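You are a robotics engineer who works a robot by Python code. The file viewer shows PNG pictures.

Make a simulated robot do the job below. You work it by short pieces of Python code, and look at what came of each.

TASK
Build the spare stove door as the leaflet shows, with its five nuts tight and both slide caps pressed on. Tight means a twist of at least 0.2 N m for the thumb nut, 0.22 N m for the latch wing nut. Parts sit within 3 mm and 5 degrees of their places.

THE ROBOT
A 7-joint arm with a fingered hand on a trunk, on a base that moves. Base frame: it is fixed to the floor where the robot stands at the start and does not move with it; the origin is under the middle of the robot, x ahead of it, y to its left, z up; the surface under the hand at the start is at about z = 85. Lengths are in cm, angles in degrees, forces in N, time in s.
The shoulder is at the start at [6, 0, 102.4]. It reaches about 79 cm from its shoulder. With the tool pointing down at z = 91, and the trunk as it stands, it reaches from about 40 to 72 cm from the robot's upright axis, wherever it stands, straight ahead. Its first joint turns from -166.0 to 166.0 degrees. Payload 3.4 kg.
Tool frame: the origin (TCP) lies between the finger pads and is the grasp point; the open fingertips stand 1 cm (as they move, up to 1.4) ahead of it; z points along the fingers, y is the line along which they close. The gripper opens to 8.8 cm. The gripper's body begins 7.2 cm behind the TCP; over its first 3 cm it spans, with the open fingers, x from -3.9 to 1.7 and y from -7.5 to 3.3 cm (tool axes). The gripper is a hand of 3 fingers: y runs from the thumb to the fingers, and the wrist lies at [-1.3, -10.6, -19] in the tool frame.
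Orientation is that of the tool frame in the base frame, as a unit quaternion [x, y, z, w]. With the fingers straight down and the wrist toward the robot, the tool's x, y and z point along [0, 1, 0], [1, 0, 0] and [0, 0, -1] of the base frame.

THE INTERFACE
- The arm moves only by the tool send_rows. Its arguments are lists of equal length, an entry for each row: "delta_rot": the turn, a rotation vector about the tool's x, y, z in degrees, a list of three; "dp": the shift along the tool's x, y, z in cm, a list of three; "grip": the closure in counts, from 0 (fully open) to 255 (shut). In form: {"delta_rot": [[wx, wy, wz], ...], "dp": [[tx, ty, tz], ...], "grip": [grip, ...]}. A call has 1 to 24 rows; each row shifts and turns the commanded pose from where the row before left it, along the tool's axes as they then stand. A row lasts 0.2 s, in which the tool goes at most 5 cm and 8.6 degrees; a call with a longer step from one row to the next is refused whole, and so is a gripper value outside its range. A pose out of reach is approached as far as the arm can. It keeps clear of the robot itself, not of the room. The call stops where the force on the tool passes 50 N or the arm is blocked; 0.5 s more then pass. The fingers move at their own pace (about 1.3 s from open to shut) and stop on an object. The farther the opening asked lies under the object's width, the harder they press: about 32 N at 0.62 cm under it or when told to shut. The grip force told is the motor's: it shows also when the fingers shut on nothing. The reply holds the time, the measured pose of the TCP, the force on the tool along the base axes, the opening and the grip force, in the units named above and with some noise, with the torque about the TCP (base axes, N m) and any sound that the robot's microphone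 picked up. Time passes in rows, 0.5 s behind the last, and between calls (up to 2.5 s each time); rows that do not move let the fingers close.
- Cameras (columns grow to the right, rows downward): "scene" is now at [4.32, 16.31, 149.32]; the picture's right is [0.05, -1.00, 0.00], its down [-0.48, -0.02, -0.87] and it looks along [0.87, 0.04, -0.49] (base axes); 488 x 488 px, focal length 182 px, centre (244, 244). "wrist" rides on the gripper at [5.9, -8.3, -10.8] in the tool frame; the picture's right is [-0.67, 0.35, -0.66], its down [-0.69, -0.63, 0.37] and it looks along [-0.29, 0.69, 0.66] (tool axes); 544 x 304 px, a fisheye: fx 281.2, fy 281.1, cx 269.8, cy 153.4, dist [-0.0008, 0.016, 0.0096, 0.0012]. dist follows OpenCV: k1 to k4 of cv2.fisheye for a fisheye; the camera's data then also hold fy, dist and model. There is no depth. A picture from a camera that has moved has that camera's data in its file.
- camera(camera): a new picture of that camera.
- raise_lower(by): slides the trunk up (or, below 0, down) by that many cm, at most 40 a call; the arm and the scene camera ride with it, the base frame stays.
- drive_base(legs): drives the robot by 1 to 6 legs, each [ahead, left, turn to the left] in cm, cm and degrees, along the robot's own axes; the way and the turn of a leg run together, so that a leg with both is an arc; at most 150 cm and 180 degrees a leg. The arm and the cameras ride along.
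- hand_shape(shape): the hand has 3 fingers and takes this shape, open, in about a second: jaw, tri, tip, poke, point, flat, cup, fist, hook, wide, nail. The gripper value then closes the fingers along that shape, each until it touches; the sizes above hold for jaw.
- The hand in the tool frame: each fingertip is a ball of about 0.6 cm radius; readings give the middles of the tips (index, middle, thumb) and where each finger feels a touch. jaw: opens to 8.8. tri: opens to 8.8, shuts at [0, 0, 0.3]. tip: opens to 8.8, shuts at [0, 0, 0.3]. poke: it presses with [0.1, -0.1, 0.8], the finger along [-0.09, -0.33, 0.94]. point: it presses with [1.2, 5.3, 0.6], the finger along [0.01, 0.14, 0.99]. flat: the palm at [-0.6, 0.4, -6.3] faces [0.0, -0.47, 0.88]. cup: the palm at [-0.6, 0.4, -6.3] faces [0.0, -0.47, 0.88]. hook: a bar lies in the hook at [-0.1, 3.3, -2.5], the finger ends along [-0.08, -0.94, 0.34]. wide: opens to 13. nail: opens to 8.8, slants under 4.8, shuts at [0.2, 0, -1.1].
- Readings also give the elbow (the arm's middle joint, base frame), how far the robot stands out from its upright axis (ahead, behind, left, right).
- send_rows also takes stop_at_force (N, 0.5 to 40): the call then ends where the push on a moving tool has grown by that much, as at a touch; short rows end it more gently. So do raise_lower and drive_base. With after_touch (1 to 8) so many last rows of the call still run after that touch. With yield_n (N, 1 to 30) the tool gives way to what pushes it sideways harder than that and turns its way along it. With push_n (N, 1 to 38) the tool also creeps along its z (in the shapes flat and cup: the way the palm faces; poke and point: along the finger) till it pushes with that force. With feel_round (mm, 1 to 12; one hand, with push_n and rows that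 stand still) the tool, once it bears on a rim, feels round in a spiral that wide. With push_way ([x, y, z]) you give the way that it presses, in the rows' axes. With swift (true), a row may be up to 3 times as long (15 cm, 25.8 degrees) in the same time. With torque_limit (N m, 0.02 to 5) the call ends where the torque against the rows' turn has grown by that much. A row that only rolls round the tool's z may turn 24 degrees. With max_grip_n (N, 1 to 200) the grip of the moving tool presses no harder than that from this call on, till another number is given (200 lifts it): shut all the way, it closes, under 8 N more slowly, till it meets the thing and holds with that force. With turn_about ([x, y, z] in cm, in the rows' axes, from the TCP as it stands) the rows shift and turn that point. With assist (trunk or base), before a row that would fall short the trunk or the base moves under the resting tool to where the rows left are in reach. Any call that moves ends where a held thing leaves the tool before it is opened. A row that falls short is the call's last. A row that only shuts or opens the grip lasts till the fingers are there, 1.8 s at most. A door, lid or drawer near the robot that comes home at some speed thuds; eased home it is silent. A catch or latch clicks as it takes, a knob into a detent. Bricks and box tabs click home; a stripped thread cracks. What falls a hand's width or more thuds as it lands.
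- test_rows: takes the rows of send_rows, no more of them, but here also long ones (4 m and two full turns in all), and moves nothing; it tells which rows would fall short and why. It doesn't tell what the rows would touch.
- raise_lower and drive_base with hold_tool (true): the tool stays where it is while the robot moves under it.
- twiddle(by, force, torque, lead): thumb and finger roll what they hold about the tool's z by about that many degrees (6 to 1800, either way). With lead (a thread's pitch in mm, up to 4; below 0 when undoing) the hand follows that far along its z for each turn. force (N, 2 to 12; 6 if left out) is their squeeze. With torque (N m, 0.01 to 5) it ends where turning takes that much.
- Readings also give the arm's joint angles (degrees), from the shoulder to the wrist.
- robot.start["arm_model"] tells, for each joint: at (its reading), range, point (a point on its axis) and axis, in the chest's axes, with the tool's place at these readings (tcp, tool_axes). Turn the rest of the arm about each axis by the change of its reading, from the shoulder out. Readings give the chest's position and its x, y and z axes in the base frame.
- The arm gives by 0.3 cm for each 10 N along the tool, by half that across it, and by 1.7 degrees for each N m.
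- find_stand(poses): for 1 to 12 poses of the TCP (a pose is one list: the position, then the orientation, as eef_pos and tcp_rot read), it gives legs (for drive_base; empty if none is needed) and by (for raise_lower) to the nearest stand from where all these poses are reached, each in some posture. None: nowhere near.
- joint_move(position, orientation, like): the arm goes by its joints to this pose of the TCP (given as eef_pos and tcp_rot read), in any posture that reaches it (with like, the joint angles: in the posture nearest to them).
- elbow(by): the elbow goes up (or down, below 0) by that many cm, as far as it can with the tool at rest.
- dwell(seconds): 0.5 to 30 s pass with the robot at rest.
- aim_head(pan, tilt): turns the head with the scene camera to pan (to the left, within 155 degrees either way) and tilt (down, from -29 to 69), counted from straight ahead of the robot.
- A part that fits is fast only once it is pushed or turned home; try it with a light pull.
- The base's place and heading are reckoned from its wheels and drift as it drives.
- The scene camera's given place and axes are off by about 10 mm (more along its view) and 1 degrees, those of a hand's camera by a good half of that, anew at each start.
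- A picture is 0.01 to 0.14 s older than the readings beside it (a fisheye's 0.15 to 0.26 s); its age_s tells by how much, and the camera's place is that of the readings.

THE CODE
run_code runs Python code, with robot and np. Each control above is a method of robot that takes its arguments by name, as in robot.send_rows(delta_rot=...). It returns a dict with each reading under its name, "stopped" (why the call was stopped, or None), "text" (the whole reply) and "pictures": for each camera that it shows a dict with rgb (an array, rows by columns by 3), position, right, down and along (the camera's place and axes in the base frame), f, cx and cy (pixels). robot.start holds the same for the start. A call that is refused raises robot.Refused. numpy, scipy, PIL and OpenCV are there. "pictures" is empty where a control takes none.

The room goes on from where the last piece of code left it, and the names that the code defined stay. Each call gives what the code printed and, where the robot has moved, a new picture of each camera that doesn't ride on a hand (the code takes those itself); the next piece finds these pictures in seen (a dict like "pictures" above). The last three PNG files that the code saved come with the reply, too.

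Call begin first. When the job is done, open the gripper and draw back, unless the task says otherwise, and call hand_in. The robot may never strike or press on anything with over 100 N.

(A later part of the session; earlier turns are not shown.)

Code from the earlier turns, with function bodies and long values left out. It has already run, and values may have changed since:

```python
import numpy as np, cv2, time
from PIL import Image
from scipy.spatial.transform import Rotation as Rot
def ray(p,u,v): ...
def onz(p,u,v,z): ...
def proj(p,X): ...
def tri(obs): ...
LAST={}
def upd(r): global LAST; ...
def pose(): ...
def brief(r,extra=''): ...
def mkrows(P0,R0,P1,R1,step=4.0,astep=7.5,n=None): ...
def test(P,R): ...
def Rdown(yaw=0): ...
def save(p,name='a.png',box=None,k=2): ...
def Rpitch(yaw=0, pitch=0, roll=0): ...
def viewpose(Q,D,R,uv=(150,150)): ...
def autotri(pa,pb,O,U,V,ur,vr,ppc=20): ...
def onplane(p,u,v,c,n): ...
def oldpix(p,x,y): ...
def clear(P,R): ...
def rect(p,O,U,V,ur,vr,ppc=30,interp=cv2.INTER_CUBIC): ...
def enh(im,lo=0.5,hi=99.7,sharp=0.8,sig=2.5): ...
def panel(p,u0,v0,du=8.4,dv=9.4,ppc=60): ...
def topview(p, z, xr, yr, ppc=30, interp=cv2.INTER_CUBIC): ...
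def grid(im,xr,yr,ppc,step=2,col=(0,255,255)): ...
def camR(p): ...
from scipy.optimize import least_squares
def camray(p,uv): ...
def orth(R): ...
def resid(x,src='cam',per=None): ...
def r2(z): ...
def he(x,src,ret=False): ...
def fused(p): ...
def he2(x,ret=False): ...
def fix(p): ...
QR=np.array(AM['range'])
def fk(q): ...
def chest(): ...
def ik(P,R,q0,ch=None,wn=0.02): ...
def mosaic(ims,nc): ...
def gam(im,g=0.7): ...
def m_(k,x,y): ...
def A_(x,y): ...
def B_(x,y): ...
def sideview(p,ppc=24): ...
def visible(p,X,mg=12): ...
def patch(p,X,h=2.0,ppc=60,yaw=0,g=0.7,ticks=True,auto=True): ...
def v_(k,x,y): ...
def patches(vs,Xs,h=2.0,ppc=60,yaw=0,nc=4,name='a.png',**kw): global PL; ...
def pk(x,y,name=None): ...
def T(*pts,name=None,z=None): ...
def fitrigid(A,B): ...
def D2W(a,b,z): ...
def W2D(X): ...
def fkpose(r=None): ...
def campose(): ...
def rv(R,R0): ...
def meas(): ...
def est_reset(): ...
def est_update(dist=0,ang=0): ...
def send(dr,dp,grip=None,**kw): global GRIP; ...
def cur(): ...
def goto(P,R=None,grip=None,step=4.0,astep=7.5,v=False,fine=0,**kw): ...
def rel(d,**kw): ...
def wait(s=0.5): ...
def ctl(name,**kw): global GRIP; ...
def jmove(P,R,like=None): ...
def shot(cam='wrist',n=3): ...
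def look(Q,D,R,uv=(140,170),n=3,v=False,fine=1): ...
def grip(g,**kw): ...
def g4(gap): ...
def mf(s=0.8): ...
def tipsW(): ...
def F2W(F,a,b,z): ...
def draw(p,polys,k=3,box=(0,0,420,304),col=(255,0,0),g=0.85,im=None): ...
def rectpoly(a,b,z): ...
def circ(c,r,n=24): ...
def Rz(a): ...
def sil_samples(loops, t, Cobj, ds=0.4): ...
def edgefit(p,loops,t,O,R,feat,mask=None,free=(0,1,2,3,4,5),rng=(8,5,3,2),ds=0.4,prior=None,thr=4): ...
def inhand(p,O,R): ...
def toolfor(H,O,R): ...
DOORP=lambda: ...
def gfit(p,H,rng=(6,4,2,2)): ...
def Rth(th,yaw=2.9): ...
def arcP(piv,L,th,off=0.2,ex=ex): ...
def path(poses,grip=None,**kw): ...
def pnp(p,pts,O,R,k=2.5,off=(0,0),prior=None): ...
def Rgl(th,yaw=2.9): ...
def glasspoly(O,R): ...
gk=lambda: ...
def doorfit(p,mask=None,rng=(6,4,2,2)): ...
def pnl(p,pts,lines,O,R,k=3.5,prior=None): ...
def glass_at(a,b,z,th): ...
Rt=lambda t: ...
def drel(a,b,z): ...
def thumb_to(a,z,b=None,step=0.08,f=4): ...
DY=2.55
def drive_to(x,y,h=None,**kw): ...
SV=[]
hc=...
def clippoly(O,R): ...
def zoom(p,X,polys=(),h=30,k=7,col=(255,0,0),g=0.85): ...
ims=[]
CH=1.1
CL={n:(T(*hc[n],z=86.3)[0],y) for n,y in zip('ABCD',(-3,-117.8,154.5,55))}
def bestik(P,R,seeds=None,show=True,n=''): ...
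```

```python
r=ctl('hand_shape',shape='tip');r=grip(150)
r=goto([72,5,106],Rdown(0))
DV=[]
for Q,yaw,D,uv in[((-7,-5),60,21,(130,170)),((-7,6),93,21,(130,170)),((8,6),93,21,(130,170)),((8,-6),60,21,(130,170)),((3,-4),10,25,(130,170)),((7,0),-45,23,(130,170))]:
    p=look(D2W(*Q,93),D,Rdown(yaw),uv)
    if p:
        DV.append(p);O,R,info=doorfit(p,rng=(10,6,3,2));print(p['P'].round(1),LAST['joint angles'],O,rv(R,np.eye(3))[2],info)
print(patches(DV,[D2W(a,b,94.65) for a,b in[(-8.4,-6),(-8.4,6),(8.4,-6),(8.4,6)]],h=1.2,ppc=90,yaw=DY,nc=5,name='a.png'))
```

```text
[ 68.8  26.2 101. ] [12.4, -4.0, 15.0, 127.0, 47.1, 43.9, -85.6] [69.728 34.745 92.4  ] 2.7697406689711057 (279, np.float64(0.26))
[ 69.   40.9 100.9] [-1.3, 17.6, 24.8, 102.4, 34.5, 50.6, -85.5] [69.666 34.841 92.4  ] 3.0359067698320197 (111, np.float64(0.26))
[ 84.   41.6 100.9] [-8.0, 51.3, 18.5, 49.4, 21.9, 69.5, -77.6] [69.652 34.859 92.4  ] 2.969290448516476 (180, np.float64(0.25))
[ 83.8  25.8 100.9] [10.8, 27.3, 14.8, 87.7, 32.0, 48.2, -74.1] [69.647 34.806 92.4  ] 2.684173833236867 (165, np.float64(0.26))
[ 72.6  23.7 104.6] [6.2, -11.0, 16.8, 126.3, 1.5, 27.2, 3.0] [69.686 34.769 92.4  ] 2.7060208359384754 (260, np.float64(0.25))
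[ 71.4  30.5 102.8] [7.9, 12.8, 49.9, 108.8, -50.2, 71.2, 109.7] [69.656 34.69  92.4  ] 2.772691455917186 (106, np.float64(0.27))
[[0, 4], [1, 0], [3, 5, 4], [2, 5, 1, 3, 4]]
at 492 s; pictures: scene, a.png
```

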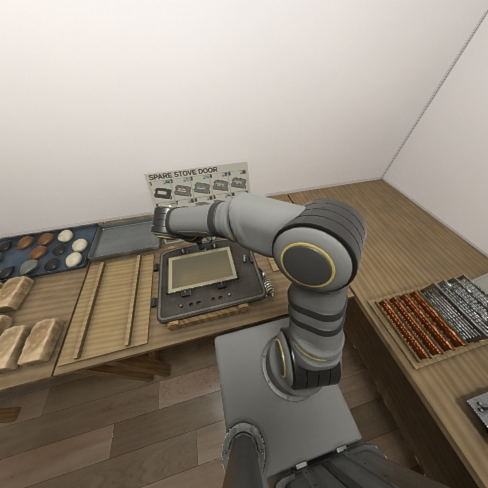

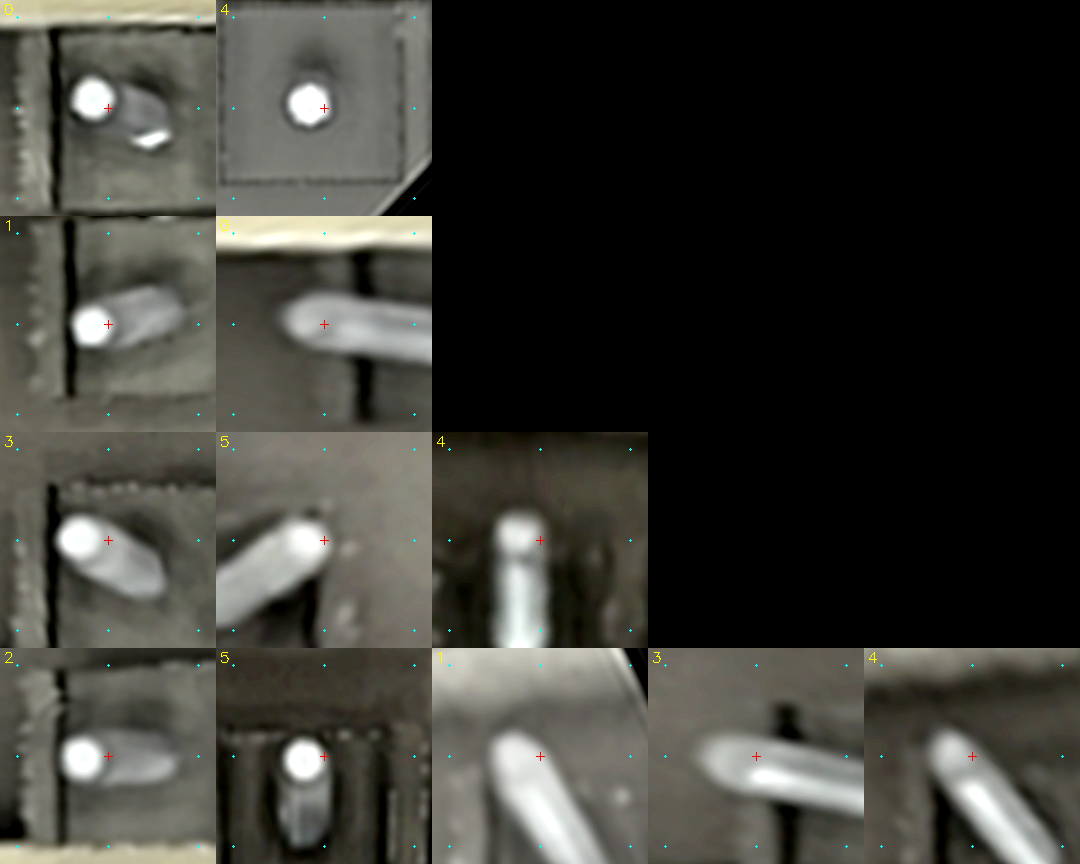

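```python
tops=dict(FR=[(93,98),(309,104)],FL=[(93,326),(310,320)],BR=[(79,537),(306,539),(520,533)],BL=[(83,759),(303,759),(515,752),(720,755),(947,748)])
for n,v in tops.items(): print(n,T(*v),T(*v,z=94.7)[0])
SD=dict(FR=(-8.4,-6),FL=(-8.4,6),BR=(8.4,-6),BL=(8.4,6))
DO,DY,res=fitrigid(list(SD.values()),[T(*tops[n],z=94.7)[0] for n in SD]);print(DO,DY,res)
def go_safe(P,R,z=101):
    P0,R0=cur();P=np.array(P,float)
    if P0[2]<z-0.3: goto([P0[0],P0[1],z],step=2.5)
    r=goto([P[0],P[1],max(z,P[2])],R)
    return r
def tipmid():
    t=np.array(LAST['fingertips']);return (t[0]+t[2])/2
def mid_to(X,R=None,**kw):
    R=cur()[1] if R is None else R;return goto(np.array(X)-R@tipmid(),R,**kw)
O,y=CL['B'];Xg=O+Rz(y)@[2,0,.58];Rg=Rdown(y+90)
q=bestik(Xg+[-6,0,12],Rg);r=jmove(Xg+[-6,0,12],Rg,q)
r=grip(165);r=mid_to(Xg+[0,0,2.2],fine=2);wait(.5);print(LAST['finger_gap'],LAST['fingertips'])
pa=shot()
r=mid_to(Xg,step=0.4,stop_at_force=2.5);wait(.5);pb=shot();print(tipsW(),Xg)
def tippoly(p): return [[p['P']+p['R']@t] for t in np.array(p['tips'])[[0,2]]]
Image.fromarray(mosaic([zoom(p,O+Rz(y)@[1,0,.3],clippoly(O,Rz(y))+tippoly(p),h=70,k=5) for p in(pa,pb)],2)).save('a.png')
```

```text
FR (array([61.52, 28.38, 94.73]), [[-0.3, -0.3], [0.4, -0.1]]) [61.52 28.39 94.7 ]
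FL (array([60.92, 40.34, 94.7 ]), [[0.1, 0.4], [-0.2, -0.3]]) [60.91 40.34 94.7 ]
BR (array([78.21, 29.22, 94.76]), [[-0.3, 0.3], [0.2, -0.3], [-0.3, -0.2]]) [78.24 29.23 94.7 ]
BL (array([77.65, 41.18, 94.77]), [[-0.0, -0.1], [0.2, -0.7], [0.2, 0.1], [-0.3, 0.2], [-0.4, 0.0]]) [77.67 41.22 94.7 ]
[69.585 34.795] 2.90066083940215 [[ 0.02  0.01]
 [ 0.02 -0.02]
 [-0.04  0.  ]
 [-0.    0.01]]
 [  3.  31. -17.  87.  -2.  27.  17.] err 0.0 0.0 elbow [ 51.  12. 129.] wrist [ 79.   3. 118.]
jm eef_pos=[89.26, -0.56, 98.82] tcp_rot=[0.857, 0.515, -0.001, -0.001] ft_force=[0.3, -0.8, 0.2] torque=[-0.01, 0.01, 0.02] finger_gap=3.62 finger_force=0.1   
[4.7, 30.4, -14.8, 86.8, -4.2, 27.8, 18.7]
2.73 [[0.03, 2.06, 0.37], [-0.75, -0.25, -3.89], [-0.06, -2.22, 0.31]]
[[97.14 -1.61 86.85]
 [94.73 -1.21 91.11]
 [93.32  0.32 86.91]] [95.227 -0.639 86.88 ]
at 501 s; pictures: scene, a.png
```

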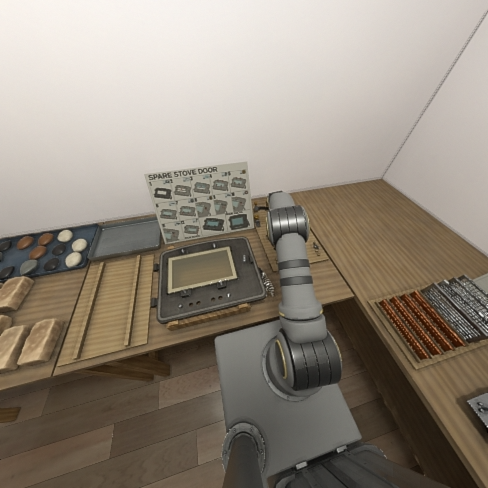

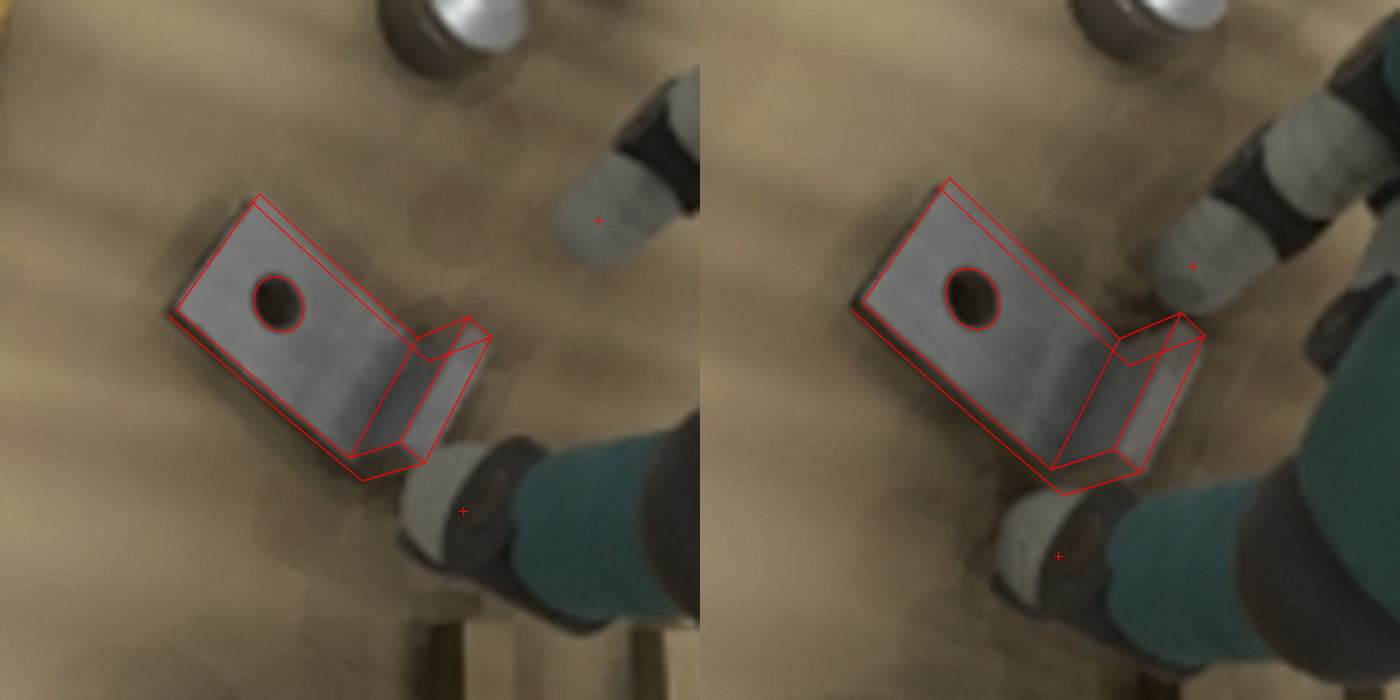

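```python
r=grip(255,max_grip_n=8);r=wait(.8);brief(r);print(r['fingertips']);pa=shot()
H=inhand(pb,O,Rz(y))
r=rel([0,0,2.5],step=0.6);r=wait(.5);brief(r);pb=shot()
def hp(p,H): return p['P']+p['R']@H[0],p['R']@H[1]
Image.fromarray(mosaic([zoom(p,hp(p,H)[0]+Rz(y)@[1,0,.3],clippoly(*hp(p,H))+tippoly(p),h=55,k=6) for p in(pa,pb)],2)).save('a.png')
```

```text
eef_pos=[95.27, -0.77, 87.19] tcp_rot=[0.856, 0.516, 0.002, 0.001] ft_force=[0.1, 0.2, 0.1] torque=[0.0, 0.01, -0.01] finger_gap=1.43 finger_force=7.7   mean force: [0.26, 0.06, 0.16] | touch: [[-0.02, 0.86, 0.27], -, [0.01, -1.09, 0.3]]
[[0.05, 1.32, 0.31], [-0.66, -0.27, -4.83], [-0.01, -1.48, 0.25]]
 eef_pos=[95.44, -0.69, 89.69] tcp_rot=[0.856, 0.516, 0.002, 0.001] ft_force=[1.0, -0.1, -0.5] torque=[0.02, 0.01, -0.01] finger_gap=1.45 finger_force=8.1   mean force: [-0.1, 0.26, -0.49] | touch: [[-0.01, 0.86, 0.28], -, [-0.03, -1.11, 0.28]]
at 505 s; pictures: scene, a.png
```

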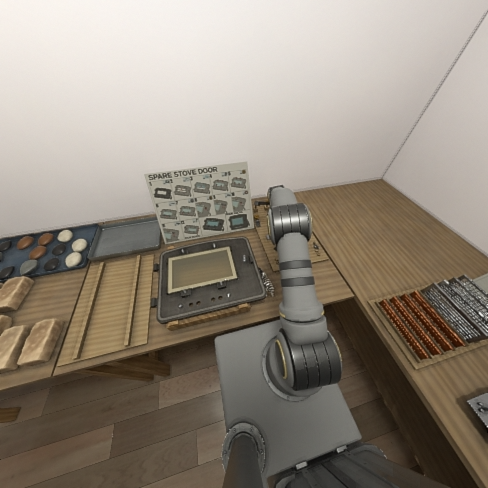

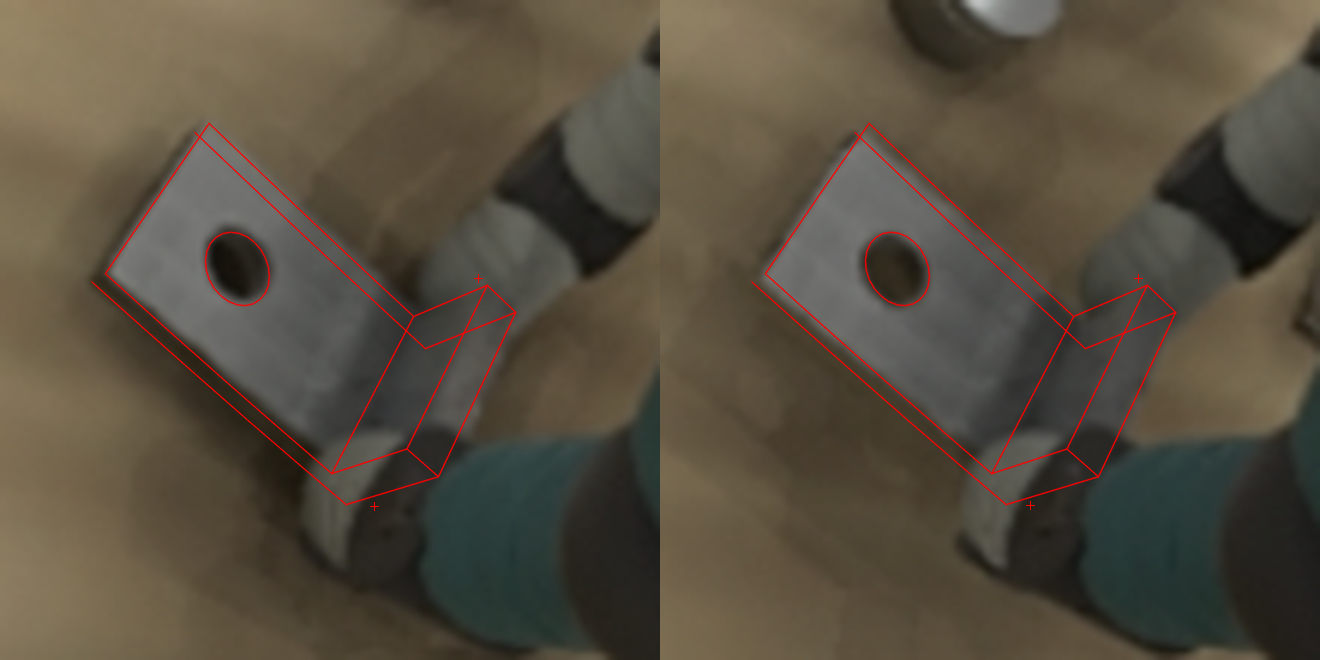

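```python
def zoom(p,X,polys=(),h=30,k=7,col=(255,0,0),g=0.85,polys2=()):
    global ZB
    u,v=np.round(proj(p,X)).astype(int);ZB=(u-h,v-h,k);im=draw(p,polys,k=k,box=(u-h,v-h,u+h,v+h),col=col,g=g)
    return draw(p,polys2,k=k,box=(u-h,v-h,u+h,v+h),col=(0,255,0),im=im)
def zpx(x,y,zb=None):
    zb=zb or ZB;return (x+.5)/zb[2]-.5+zb[0],(y+.5)/zb[2]-.5+zb[1]
def studpoly(n): a,b=SD[n];return [circ(D2W(a,b,94.73),.22),np.array([D2W(a,b,94.73),D2W(a,b,92.8)])]
def cliptarget(n,z,da=0,db=0): a,b=SD[n];return D2W(a+da,b+db,z),Rz(DY+(0 if a<0 else 180))
r=rel([-6,0,10],step=2.5)
r=go_safe(*toolfor(H,*cliptarget('FL',101)));print(LAST['joint angles'],LAST['elbow'])
r=goto(*toolfor(H,*cliptarget('FL',95.6)),step=1.2,fine=2);wait(.5);p=shot()
Image.fromarray(np.hstack([zoom(p,hp(p,H)[0],h=50,k=7),zoom(p,hp(p,H)[0],clippoly(*hp(p,H)),polys2=studpoly('FL'),h=50,k=7)])).save('a.png')
```

```text
[4.6, 4.3, 32.4, 116.2, 41.1, 49.4, -87.1] [40.04, 15.08, 133.58]
at 515 s; pictures: scene, a.png
```

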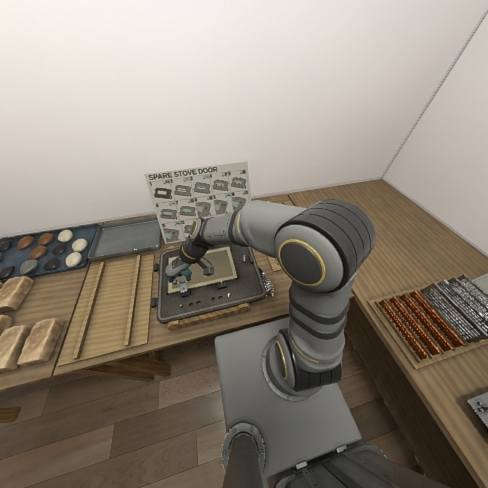

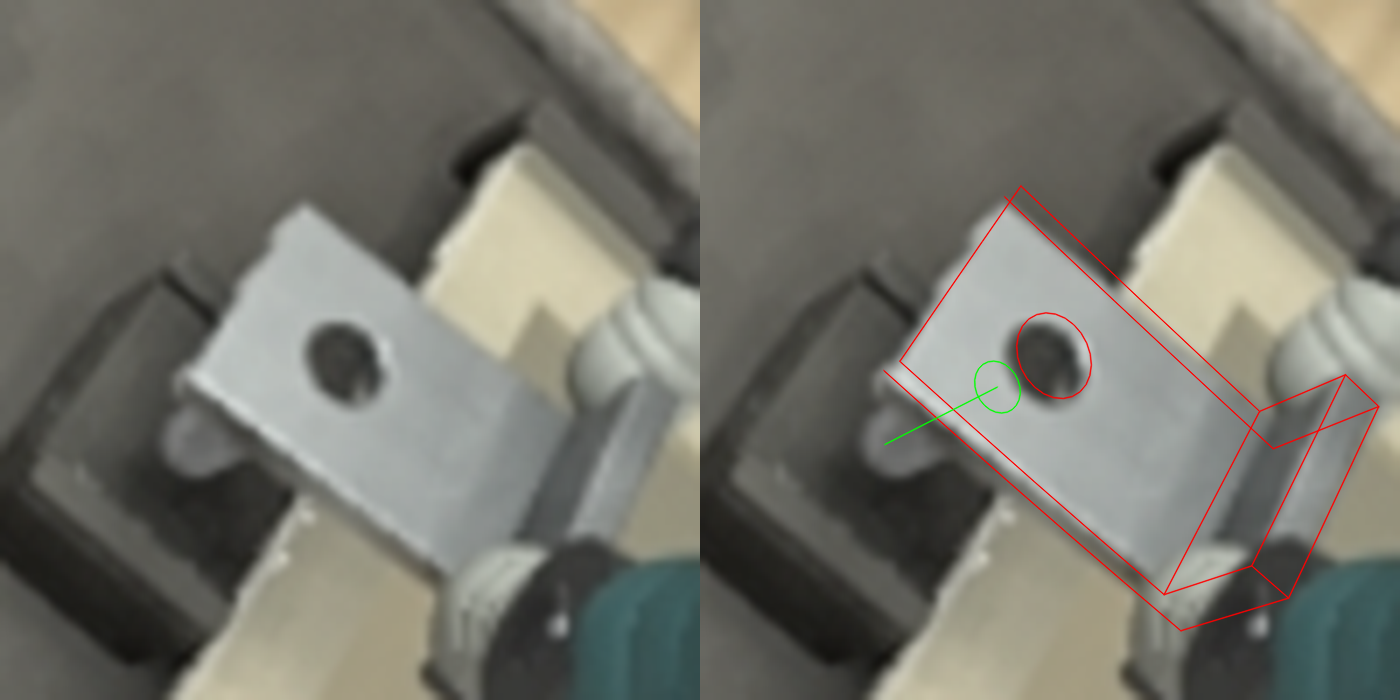

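```python
def refit(p,H,pts,piv,zb=None,prior=(.06,.06,.06,3,5,3)):
    O,R=hp(p,H);piv=np.array(piv,float);C=O+R@piv
    X=np.array([a for a,b in pts],float)-piv;uv=np.array([zpx(*b,zb) for a,b in pts])
    def ap(x): r_=R@Rot.from_rotvec(np.radians(x[3:])).as_matrix();return C+R@x[:3],r_
    def f(x): c,r_=ap(x);return np.r_[(proj(p,c+X@r_.T)-uv).ravel()/0.4,x/np.array(prior)]
    s=least_squares(f,np.zeros(6));c,r_=ap(s.x);print('refit',s.x.round(2),'res',(s.fun[:-6]*.4).round(1));return inhand(p,c-r_@piv,r_)
CPIV=(2,0,.58)
H=refit(p,H,[((-1,1,0),(306,203)),((-1,-1,0),(187,375)),((0,0,0),(346,365)),((1.8,1,0),(578,425)),((1.8,1,CH),(641,378))],CPIV)
r=goto(*toolfor(H,*cliptarget('FL',95.5)),step=.3,astep=1,fine=1);wait(.5);p=shot();ims=[zoom(p,hp(p,H)[0],clippoly(*hp(p,H)),polys2=studpoly('FL'),h=45,k=6)]
r=goto(*toolfor(H,*cliptarget('FL',94.6)),step=.1,stop_at_force=2);print(mf());p=shot()
Image.fromarray(np.hstack(ims+[zoom(p,hp(p,H)[0],h=45,k=6),zoom(p,hp(p,H)[0],clippoly(*hp(p,H)),polys2=studpoly('FL'),h=45,k=6)])).save('a.png')
```

```text
refit [-0.01 -0.06  0.04  1.55 -7.96 -2.04] res [ 1.1  0.4 -0.3  0.   0.3  0.5 -1.2 -0.6  0.1 -0.4]
[1.48 0.34 0.5 ]
at 522 s; pictures: scene, a.png
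```

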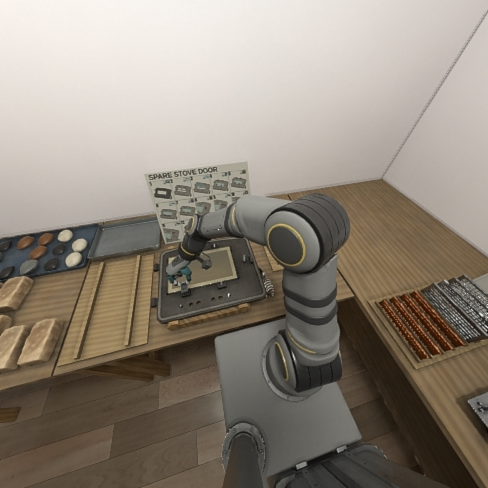

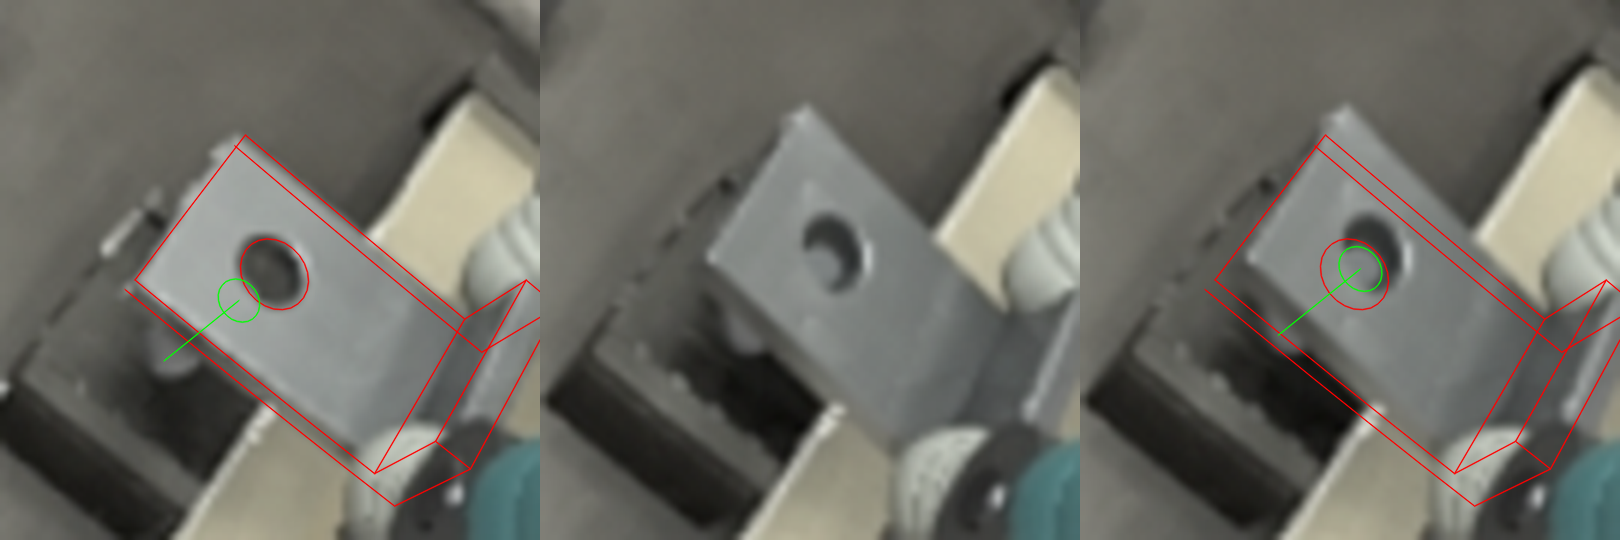

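```python
def comply_down(dz,step=0.15,gain=0.06,fmax=3,log=True,dead=0.5):
    z0=cur()[0][2];n=0
    while z0-cur()[0][2]<dz-0.02 and n<25:
        n+=1;f=mf(0.5);lat=np.where(np.abs(f[:2])>dead,f[:2],0)*gain;lat=np.clip(lat,-.1,.1)
        if log: print((cur()[0]).round(2),f)
        if f[2]>fmax and np.abs(f[:2]).max()<1: break
        d=0 if (f[2]>fmax or np.abs(f[:2]).max()>1.2) else min(step,dz-(z0-cur()[0][2]))
        rel([lat[0],lat[1],-d])
    return f
f=comply_down(0.7);p=shot()
Image.fromarray(np.hstack([zoom(p,hp(p,H)[0],h=45,k=6),zoom(p,hp(p,H)[0],clippoly(*hp(p,H)),polys2=studpoly('FL'),h=45,k=6)])).save('a.png')
```

```text
[62.91 40.62 95.47] [1.38 0.27 0.16]
[62.99 40.61 95.47] [ 0.56  0.14 -0.05]
[63.04 40.61 95.33] [ 1.08 -0.05  0.26]
[63.1  40.61 95.17] [0.54 0.62 0.3 ]
[63.13 40.65 95.03] [-1.04  0.26  0.12]
[63.05 40.64 94.87] [ 0.01  0.11 -0.62]
at 529 s; pictures: scene, a.png
```

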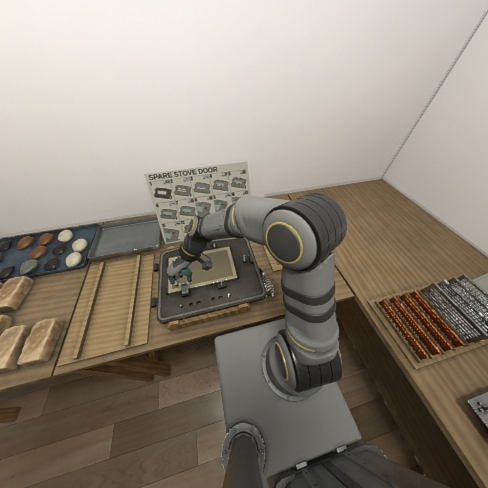

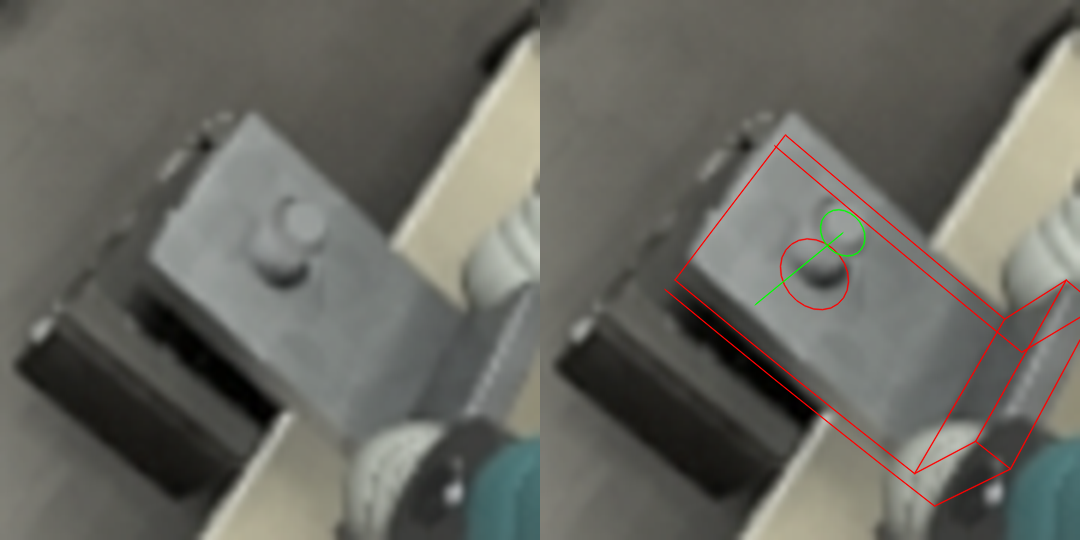

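```python
f=comply_down(1.0,fmax=1.5);pa=shot()
r=grip(170);wait(.5);r=rel([0,0,3.5],step=1);wait(.5);pb=shot()
X,R=cliptarget('FL',93.08)
Image.fromarray(np.hstack([zoom(pa,X,h=45,k=6),zoom(pb,X,h=45,k=6),zoom(pb,X,clippoly(X,R),polys2=studpoly('FL'),h=45,k=6)])).save('a.png')
```

```text
[63.04 40.64 94.77] [ 0.19  0.04 -0.34]
[63.04 40.64 94.62] [-0.01  0.29 -0.26]
[63.05 40.64 94.47] [-0.82  0.21 -0.17]
[63.   40.63 94.33] [-0.05 -0.07 -0.36]
[63.   40.63 94.18] [0.18 0.66 0.08]
[63.   40.67 94.04] [-0.31 -0.04  1.49]
[63.   40.66 93.9 ] [-0.67  0.98  2.39]
at 539 s; pictures: scene, a.png
```

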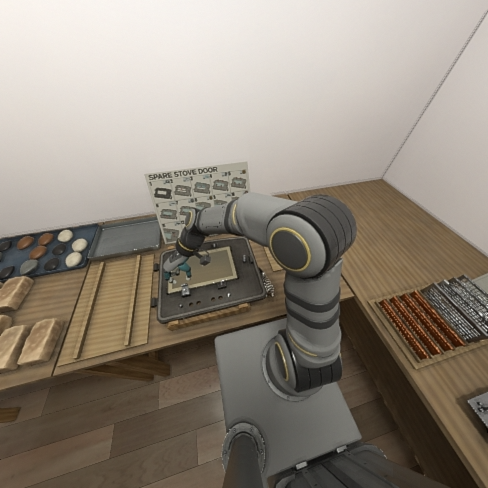

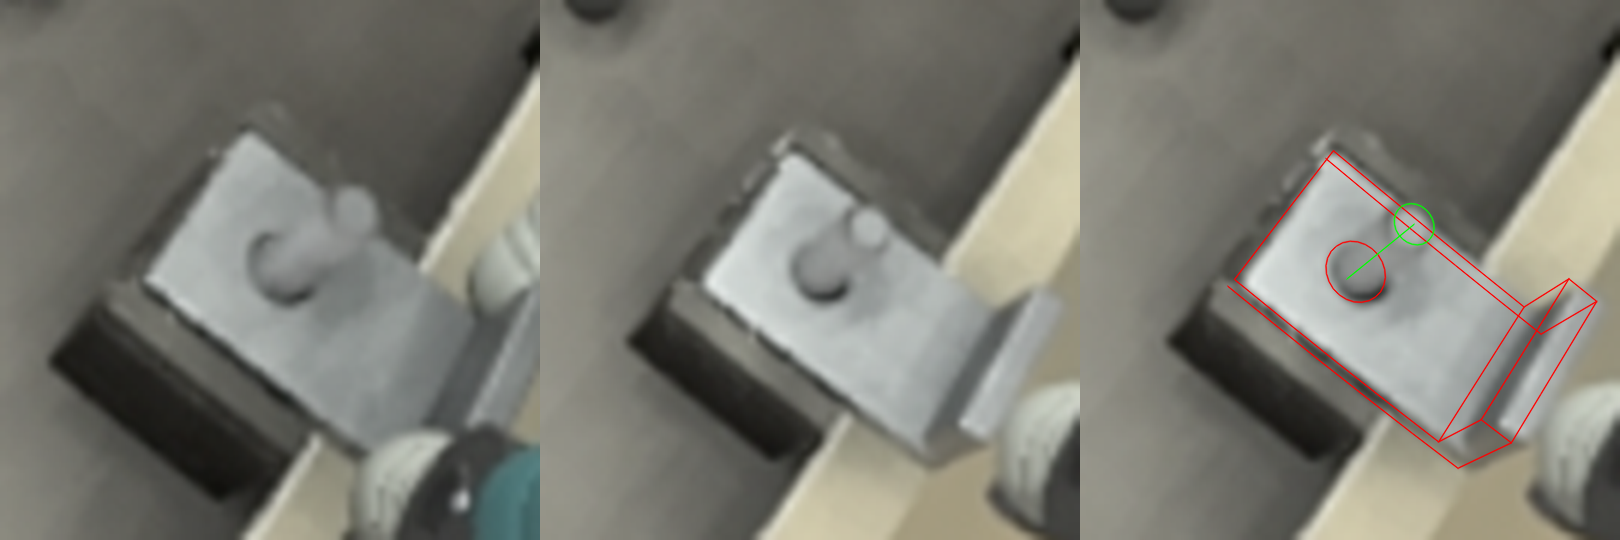

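```python
r=goto(cur()[0]+[0,0,6]);r=goto([75,8,103],Rdown(0));print(LAST['joint angles'])
O,y=CL['A'];Xg=O+Rz(y)@[2,0,.82];Rg=Rpitch(y,0,12);print(Rg[:,2])
r=grip(205);r=goto(Xg+[-4,-1,8],Rg);r=mid_to(Xg+[0,0,2.2],step=1.5,stop_at_force=3);r=mid_to(Xg+[0,0,2.2],fine=1);wait(.5);pa=shot();print(LAST['finger_gap'],LAST['fingertips'],LAST['joint angles'])
r=mid_to(Xg,step=0.3,stop_at_force=2.5);wait(.5);pb=shot();print(tipsW(),Xg,LAST.get('touch'))
Image.fromarray(mosaic([zoom(p,O+Rz(y)@[1,0,.3],clippoly(O,Rz(y))+tippoly(p),h=70,k=4) for p in(pa,pb)],2)).save('a.png')
```

```text
[29.9, -4.6, 14.0, 123.3, 19.7, 26.6, -27.7]
[ 0.011  0.208 -0.978]
1.48 [[0.05, 1.33, 0.31], [-0.76, -0.27, -3.9], [-0.03, -1.61, 0.29]] [22.6, 50.7, 11.0, 72.4, 21.2, 24.1, -25.4]
[[96.44  6.91 87.18]
 [94.69  5.35 91.09]
 [93.53  7.06 87.18]] [94.877  6.955 87.12 ] None
at 555 s; pictures: scene, a.png
```

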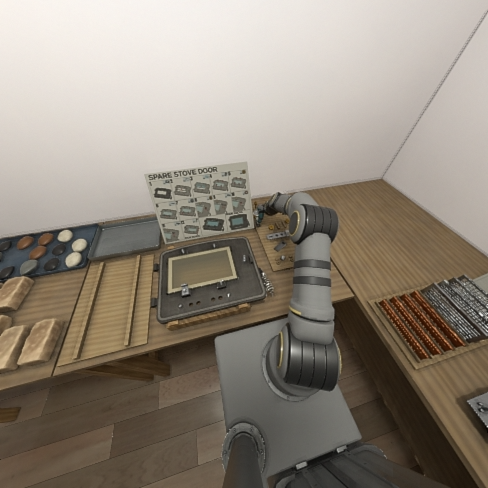

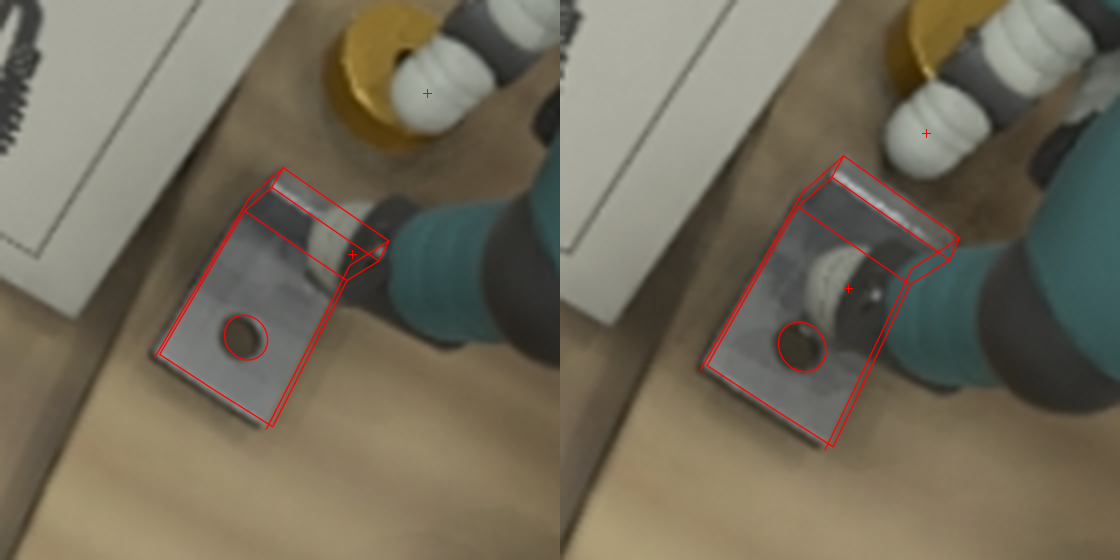

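```python
r=rel([0,0,-0.1]);H=inhand(pb,O,Rz(y));H=(H[0]+cur()[1].T@[0,0,.1],H[1])
r=send([[0,0,0]]*4,[[0,0,0]]*4,[220,235,245,255],max_grip_n=7);r=wait(.8);brief(r);print(r['fingertips']);pa=shot()
r=rel([0,0,1.5],step=0.4);r=wait(.5);brief(r);pb=shot()
Image.fromarray(mosaic([zoom(p,hp(p,H)[0]+Rz(y)@[1,0,.3],clippoly(*hp(p,H))+tippoly(p),h=50,k=5) for p in(pa,pb)],2)).save('a.png')
```

```text
eef_pos=[95.04, 6.78, 87.34] tcp_rot=[0.721, 0.685, 0.075, -0.071] ft_force=[0.1, -0.7, -0.4] torque=[-0.01, -0.03, 0.01] finger_gap=0.93 finger_force=6.7   mean force: [-0.14, 0.0, 0.28] | touch: [[0.12, 0.23, 0.2], -, [0.13, -0.16, 0.11]]
[[0.2, 0.61, 0.25], [-0.7, -0.12, -4.9], [0.05, -0.65, 0.19]]
 eef_pos=[95.07, 6.95, 88.71] tcp_rot=[0.721, 0.685, 0.075, -0.071] ft_force=[1.2, 0.3, 0.3] torque=[0.01, 0.01, -0.01] finger_gap=0.93 finger_force=6.8   mean force: [0.05, 0.0, -0.07] | touch: [[0.07, 0.21, 0.13], -, [0.16, -0.19, 0.14]]
at 560 s; pictures: scene, a.png
```

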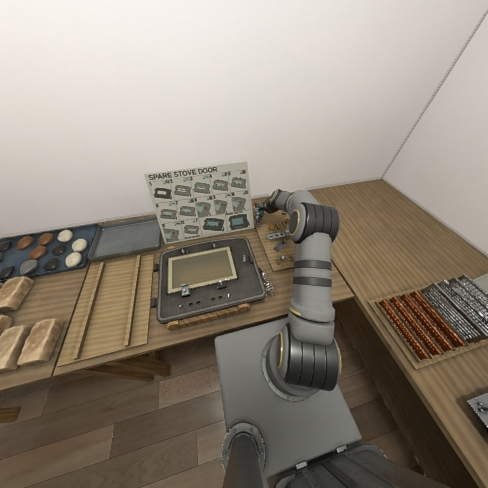

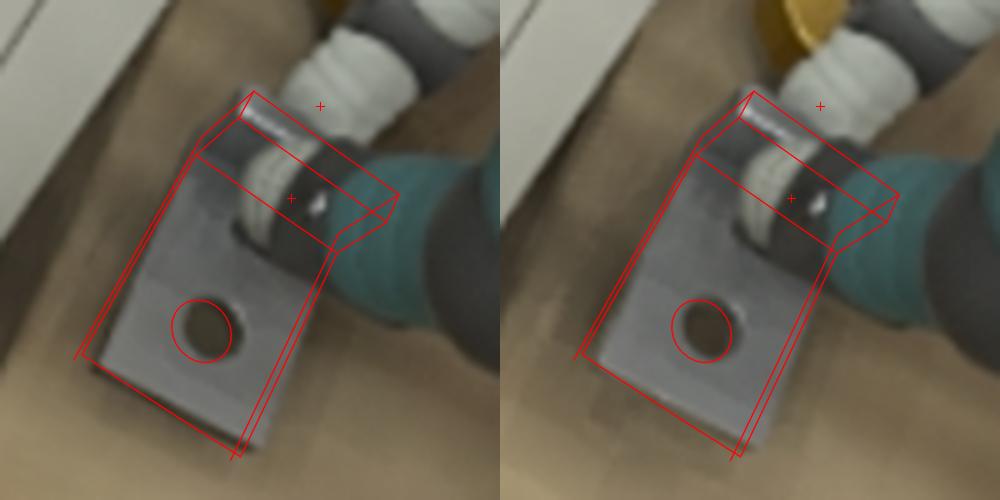

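```python
zoom(pb,hp(pb,H)[0]+Rz(y)@[1,0,.3],h=50,k=5)
H=refit(pb,H,[((-1,1,0),(100,360)),((-1,-1,0),(262,444)),((0,0,0),(212,327)),((2.2,1,CH),(245,84)),((1.8,1,0),(197,152))],(2,0,.8),prior=(.08,.12,.08,4,4,8))
r=rel([-5,-2,9],step=2)
P,R=toolfor(H,*cliptarget('FR',96));q=bestik(P,R);q=bestik(P+[0,0,5],R)
r=go_safe(*toolfor(H,*cliptarget('FR',100)));print(LAST['joint angles'],LAST['elbow'])
r=goto(*toolfor(H,*cliptarget('FR',95.7)),step=1.2,fine=2);wait(.5);p=shot();print(LAST['joint angles'])
Image.fromarray(np.hstack([zoom(p,hp(p,H)[0],h=45,k=6),zoom(p,hp(p,H)[0],clippoly(*hp(p,H)),polys2=studpoly('FR'),h=45,k=6)])).save('a.png')
```

```text
refit [ 0.15  0.06 -0.03 -2.8  -1.12  4.25] res [-0.5  0.   0.1  0.5  0.5 -0.2  0.2  0.1 -0.3 -0.2]
 [ -5. -16.  18. 145.  -2.  17.  34.] err 1.06 4.4 elbow [ 31.  14. 134.] wrist [ 55.  24. 117.]
 [  6. -29.  25. 145.  20.  25.  15.] err 0.19 0.8 elbow [ 25.  15. 132.] wrist [ 54.  23. 121.]
[19.5, -32.2, 37.0, 146.7, 39.1, 25.7, -1.8] [24.61, 18.55, 131.06]
goto eef_pos=[63.5, 28.34, 101.1] tcp_rot=[0.71, 0.692, 0.08, -0.099] ft_force=[-0.5, 0.7, -0.7] torque=[-0.01, 0.02, 0.0] finger_gap=1.02 finger_force=7.0   touch: [[0.15, 0.14, 0.18], -, [0.23, -0.16, 0.15]] | out of reach, approached as far as the arm can: row 1 (row 1: joint 4 at its end (1 is at the shoulder); short by 1.2 cm and 0.0 degrees) | joints allow a turn about the tool's z of: [0.0, 0.0]
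[19.4, -32.1, 36.9, 146.6, 39.1, 25.7, -1.9]
at 566 s; pictures: scene, a.png
```

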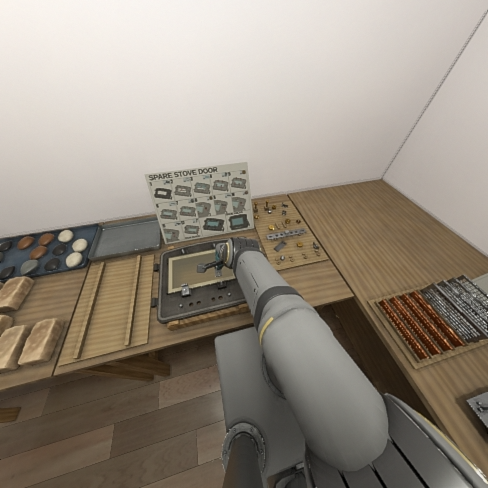

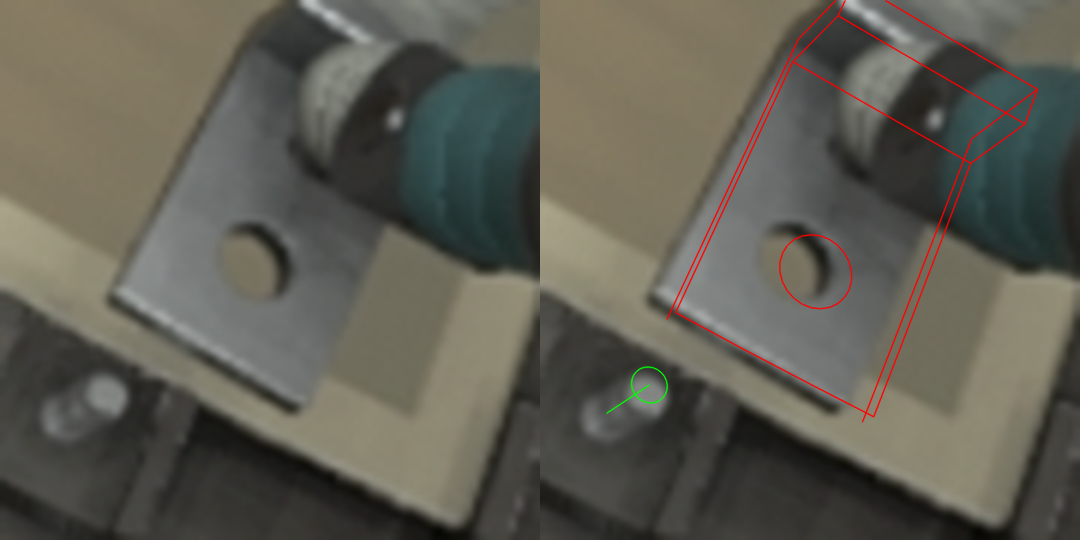

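```python
H=refit(p,H,[((-1,1,0),(116,292)),((-1,-1,0),(303,402)),((0,0,0),(254,261)),((1.8,1,0),(248,52))],(2,0,.8),prior=(.05,.05,.05,3,5,8))
r=ctl('drive_base',legs=[[-9,0,0]],hold_tool=True);print(r['robot x, y, heading'],r['joint angles'],r['eef_pos'],r.get('stopped'))
r=goto(*toolfor(H,*cliptarget('FR',96.6)),step=1.2,fine=2);wait(.5);p=shot();print(LAST['joint angles'])
Image.fromarray(np.hstack([zoom(p,hp(p,H)[0],h=50,k=6),zoom(p,hp(p,H)[0],clippoly(*hp(p,H)),polys2=studpoly('FR'),h=50,k=6)])).save('a.png')
print(doorfit(p))
```

```text
refit [ 0.03  0.05 -0.05  1.07 -1.33 -3.18] res [-0.4 -0.1  0.2  0.9  0.4 -0.3  0.  -0.4]
[20.48, 12.25, 2.8] [39.9, -8.5, 54.1, 128.9, 19.2, 19.1, 9.3] [63.8, 28.38, 101.17] None
[43.2, -0.2, 58.9, 130.6, 5.6, 13.1, 16.5]
(array([69.744, 34.809, 92.4  ]), array([[ 0.999, -0.048,  0.   ],
       [ 0.048,  0.999,  0.   ],
       [ 0.   ,  0.   ,  1.   ]]), (232, np.float64(0.26)))
at 572 s; pictures: scene, a.png
```

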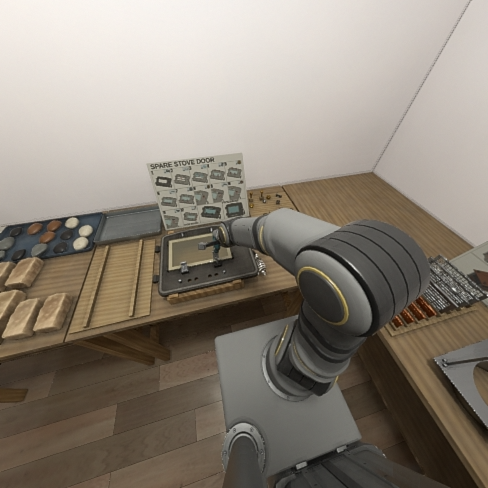

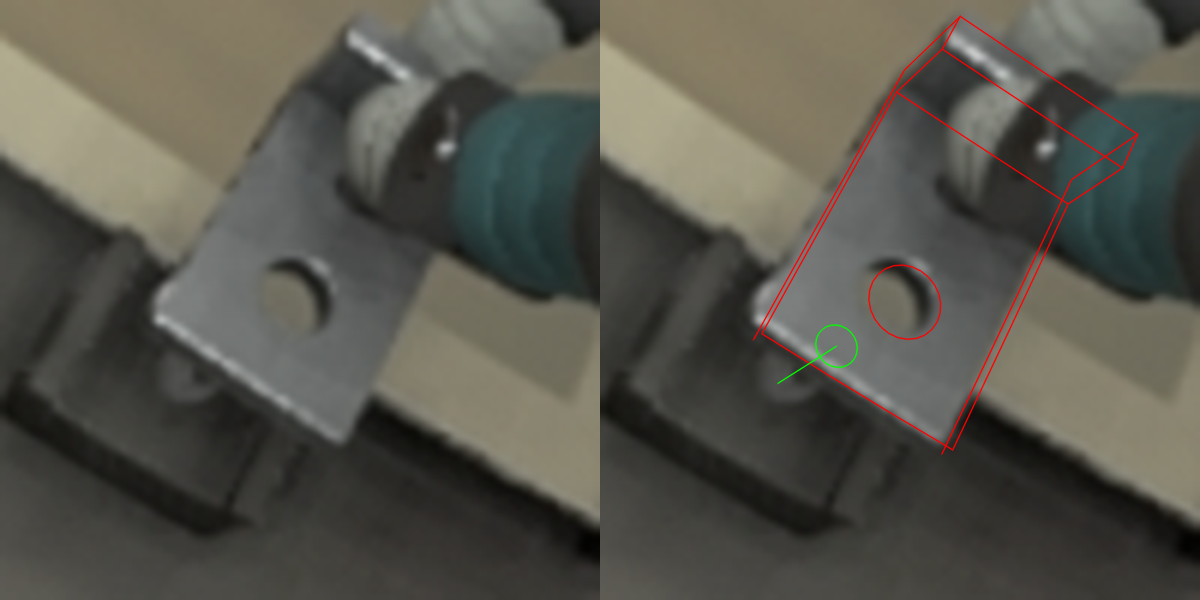

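```python
DO=np.array([69.665,34.80]);DY=2.8
H=refit(p,H,[((-1,1,0),(152,318)),((-1,-1,0),(343,440)),((0,0,0),(295,295)),((1.8,1,0),(296,88)),((2.2,1,CH),(358,16))],(2,0,.8),prior=(.05,.05,.05,3,5,8))
r=goto(*toolfor(H,*cliptarget('FR',95.4)),step=.4,astep=1.5,fine=1);wait(.5);p=shot();ims=[zoom(p,hp(p,H)[0],clippoly(*hp(p,H)),polys2=studpoly('FR'),h=45,k=6)]
f=comply_down(0.75,fmax=1.2);p=shot()
Image.fromarray(np.hstack(ims+[zoom(p,hp(p,H)[0],h=45,k=6),zoom(p,hp(p,H)[0],clippoly(*hp(p,H)),polys2=studpoly('FR'),h=45,k=6)])).save('a.png')
```

```text
refit [ 0.03  0.02 -0.04 -1.39  1.2  -2.51] res [-0.   0.2 -0.4  0.6  0.4 -0.  -0.   0.1  0.1 -0.8]
[63.53 28.27 96.56] [-0.01  0.2  -0.35]
[63.53 28.28 96.41] [-0.09  0.11  0.21]
[63.53 28.27 96.27] [-0.01 -0.03 -0.47]
[63.52 28.26 96.12] [-0.01 -0.18 -0.56]
[63.52 28.25 95.97] [0.29 0.19 0.49]
[63.53 28.25 95.83] [0.1  0.12 0.3 ]
at 581 s; pictures: scene, a.png
```

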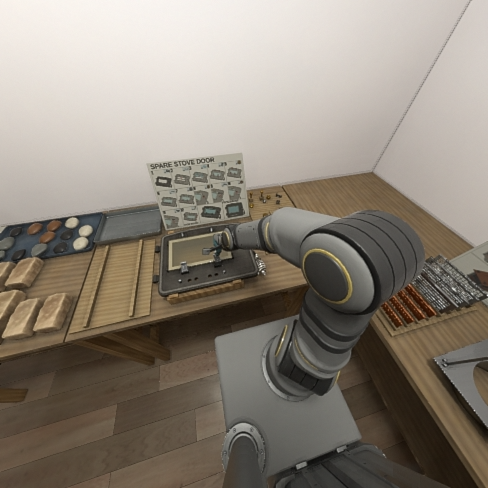

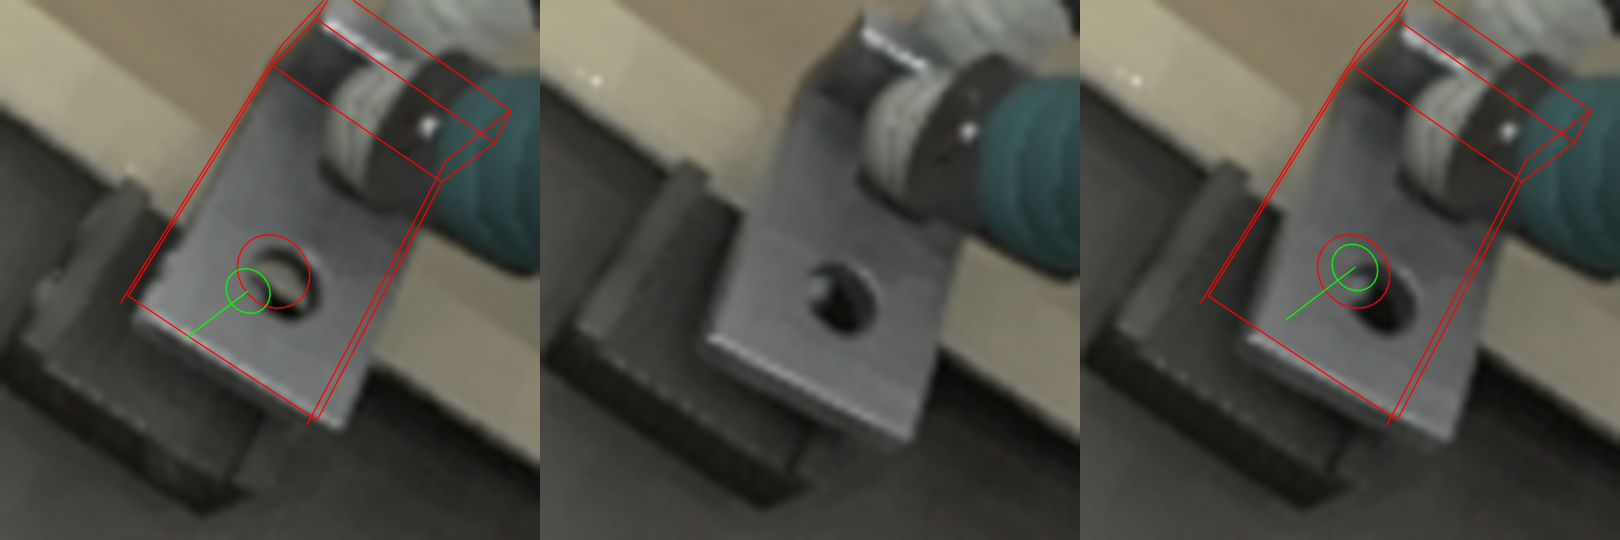

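```python
r=rel([0,0,0.75],step=0.2,grip=255,max_grip_n=14);ims=[]
for i in range(4):
    r=wait(1.0) if i<2 else rel([0,0,0.15*(-1)**i]);p=shot(n=1);print(LAST['fingertips'],LAST['finger_force']);ims.append(zoom(p,hp(p,H)[0],clippoly(*hp(p,H)),polys2=studpoly('FR'),h=45,k=4.5))
Image.fromarray(np.hstack(ims)).save('a.png')
```

```text
[[0.07, 0.46, 0.28], [-0.7, -0.12, -4.9], [-0.11, -0.62, 0.24]] 14.0
[[0.07, 0.46, 0.28], [-0.7, -0.12, -4.9], [0.09, -0.5, 0.21]] 14.3
[[0.07, 0.46, 0.28], [-0.7, -0.12, -4.9], [0.09, -0.5, 0.21]] 14.3
[[0.07, 0.46, 0.28], [-0.7, -0.12, -4.9], [0.09, -0.5, 0.21]] 14.0
at 585 s; pictures: scene, a.png
```

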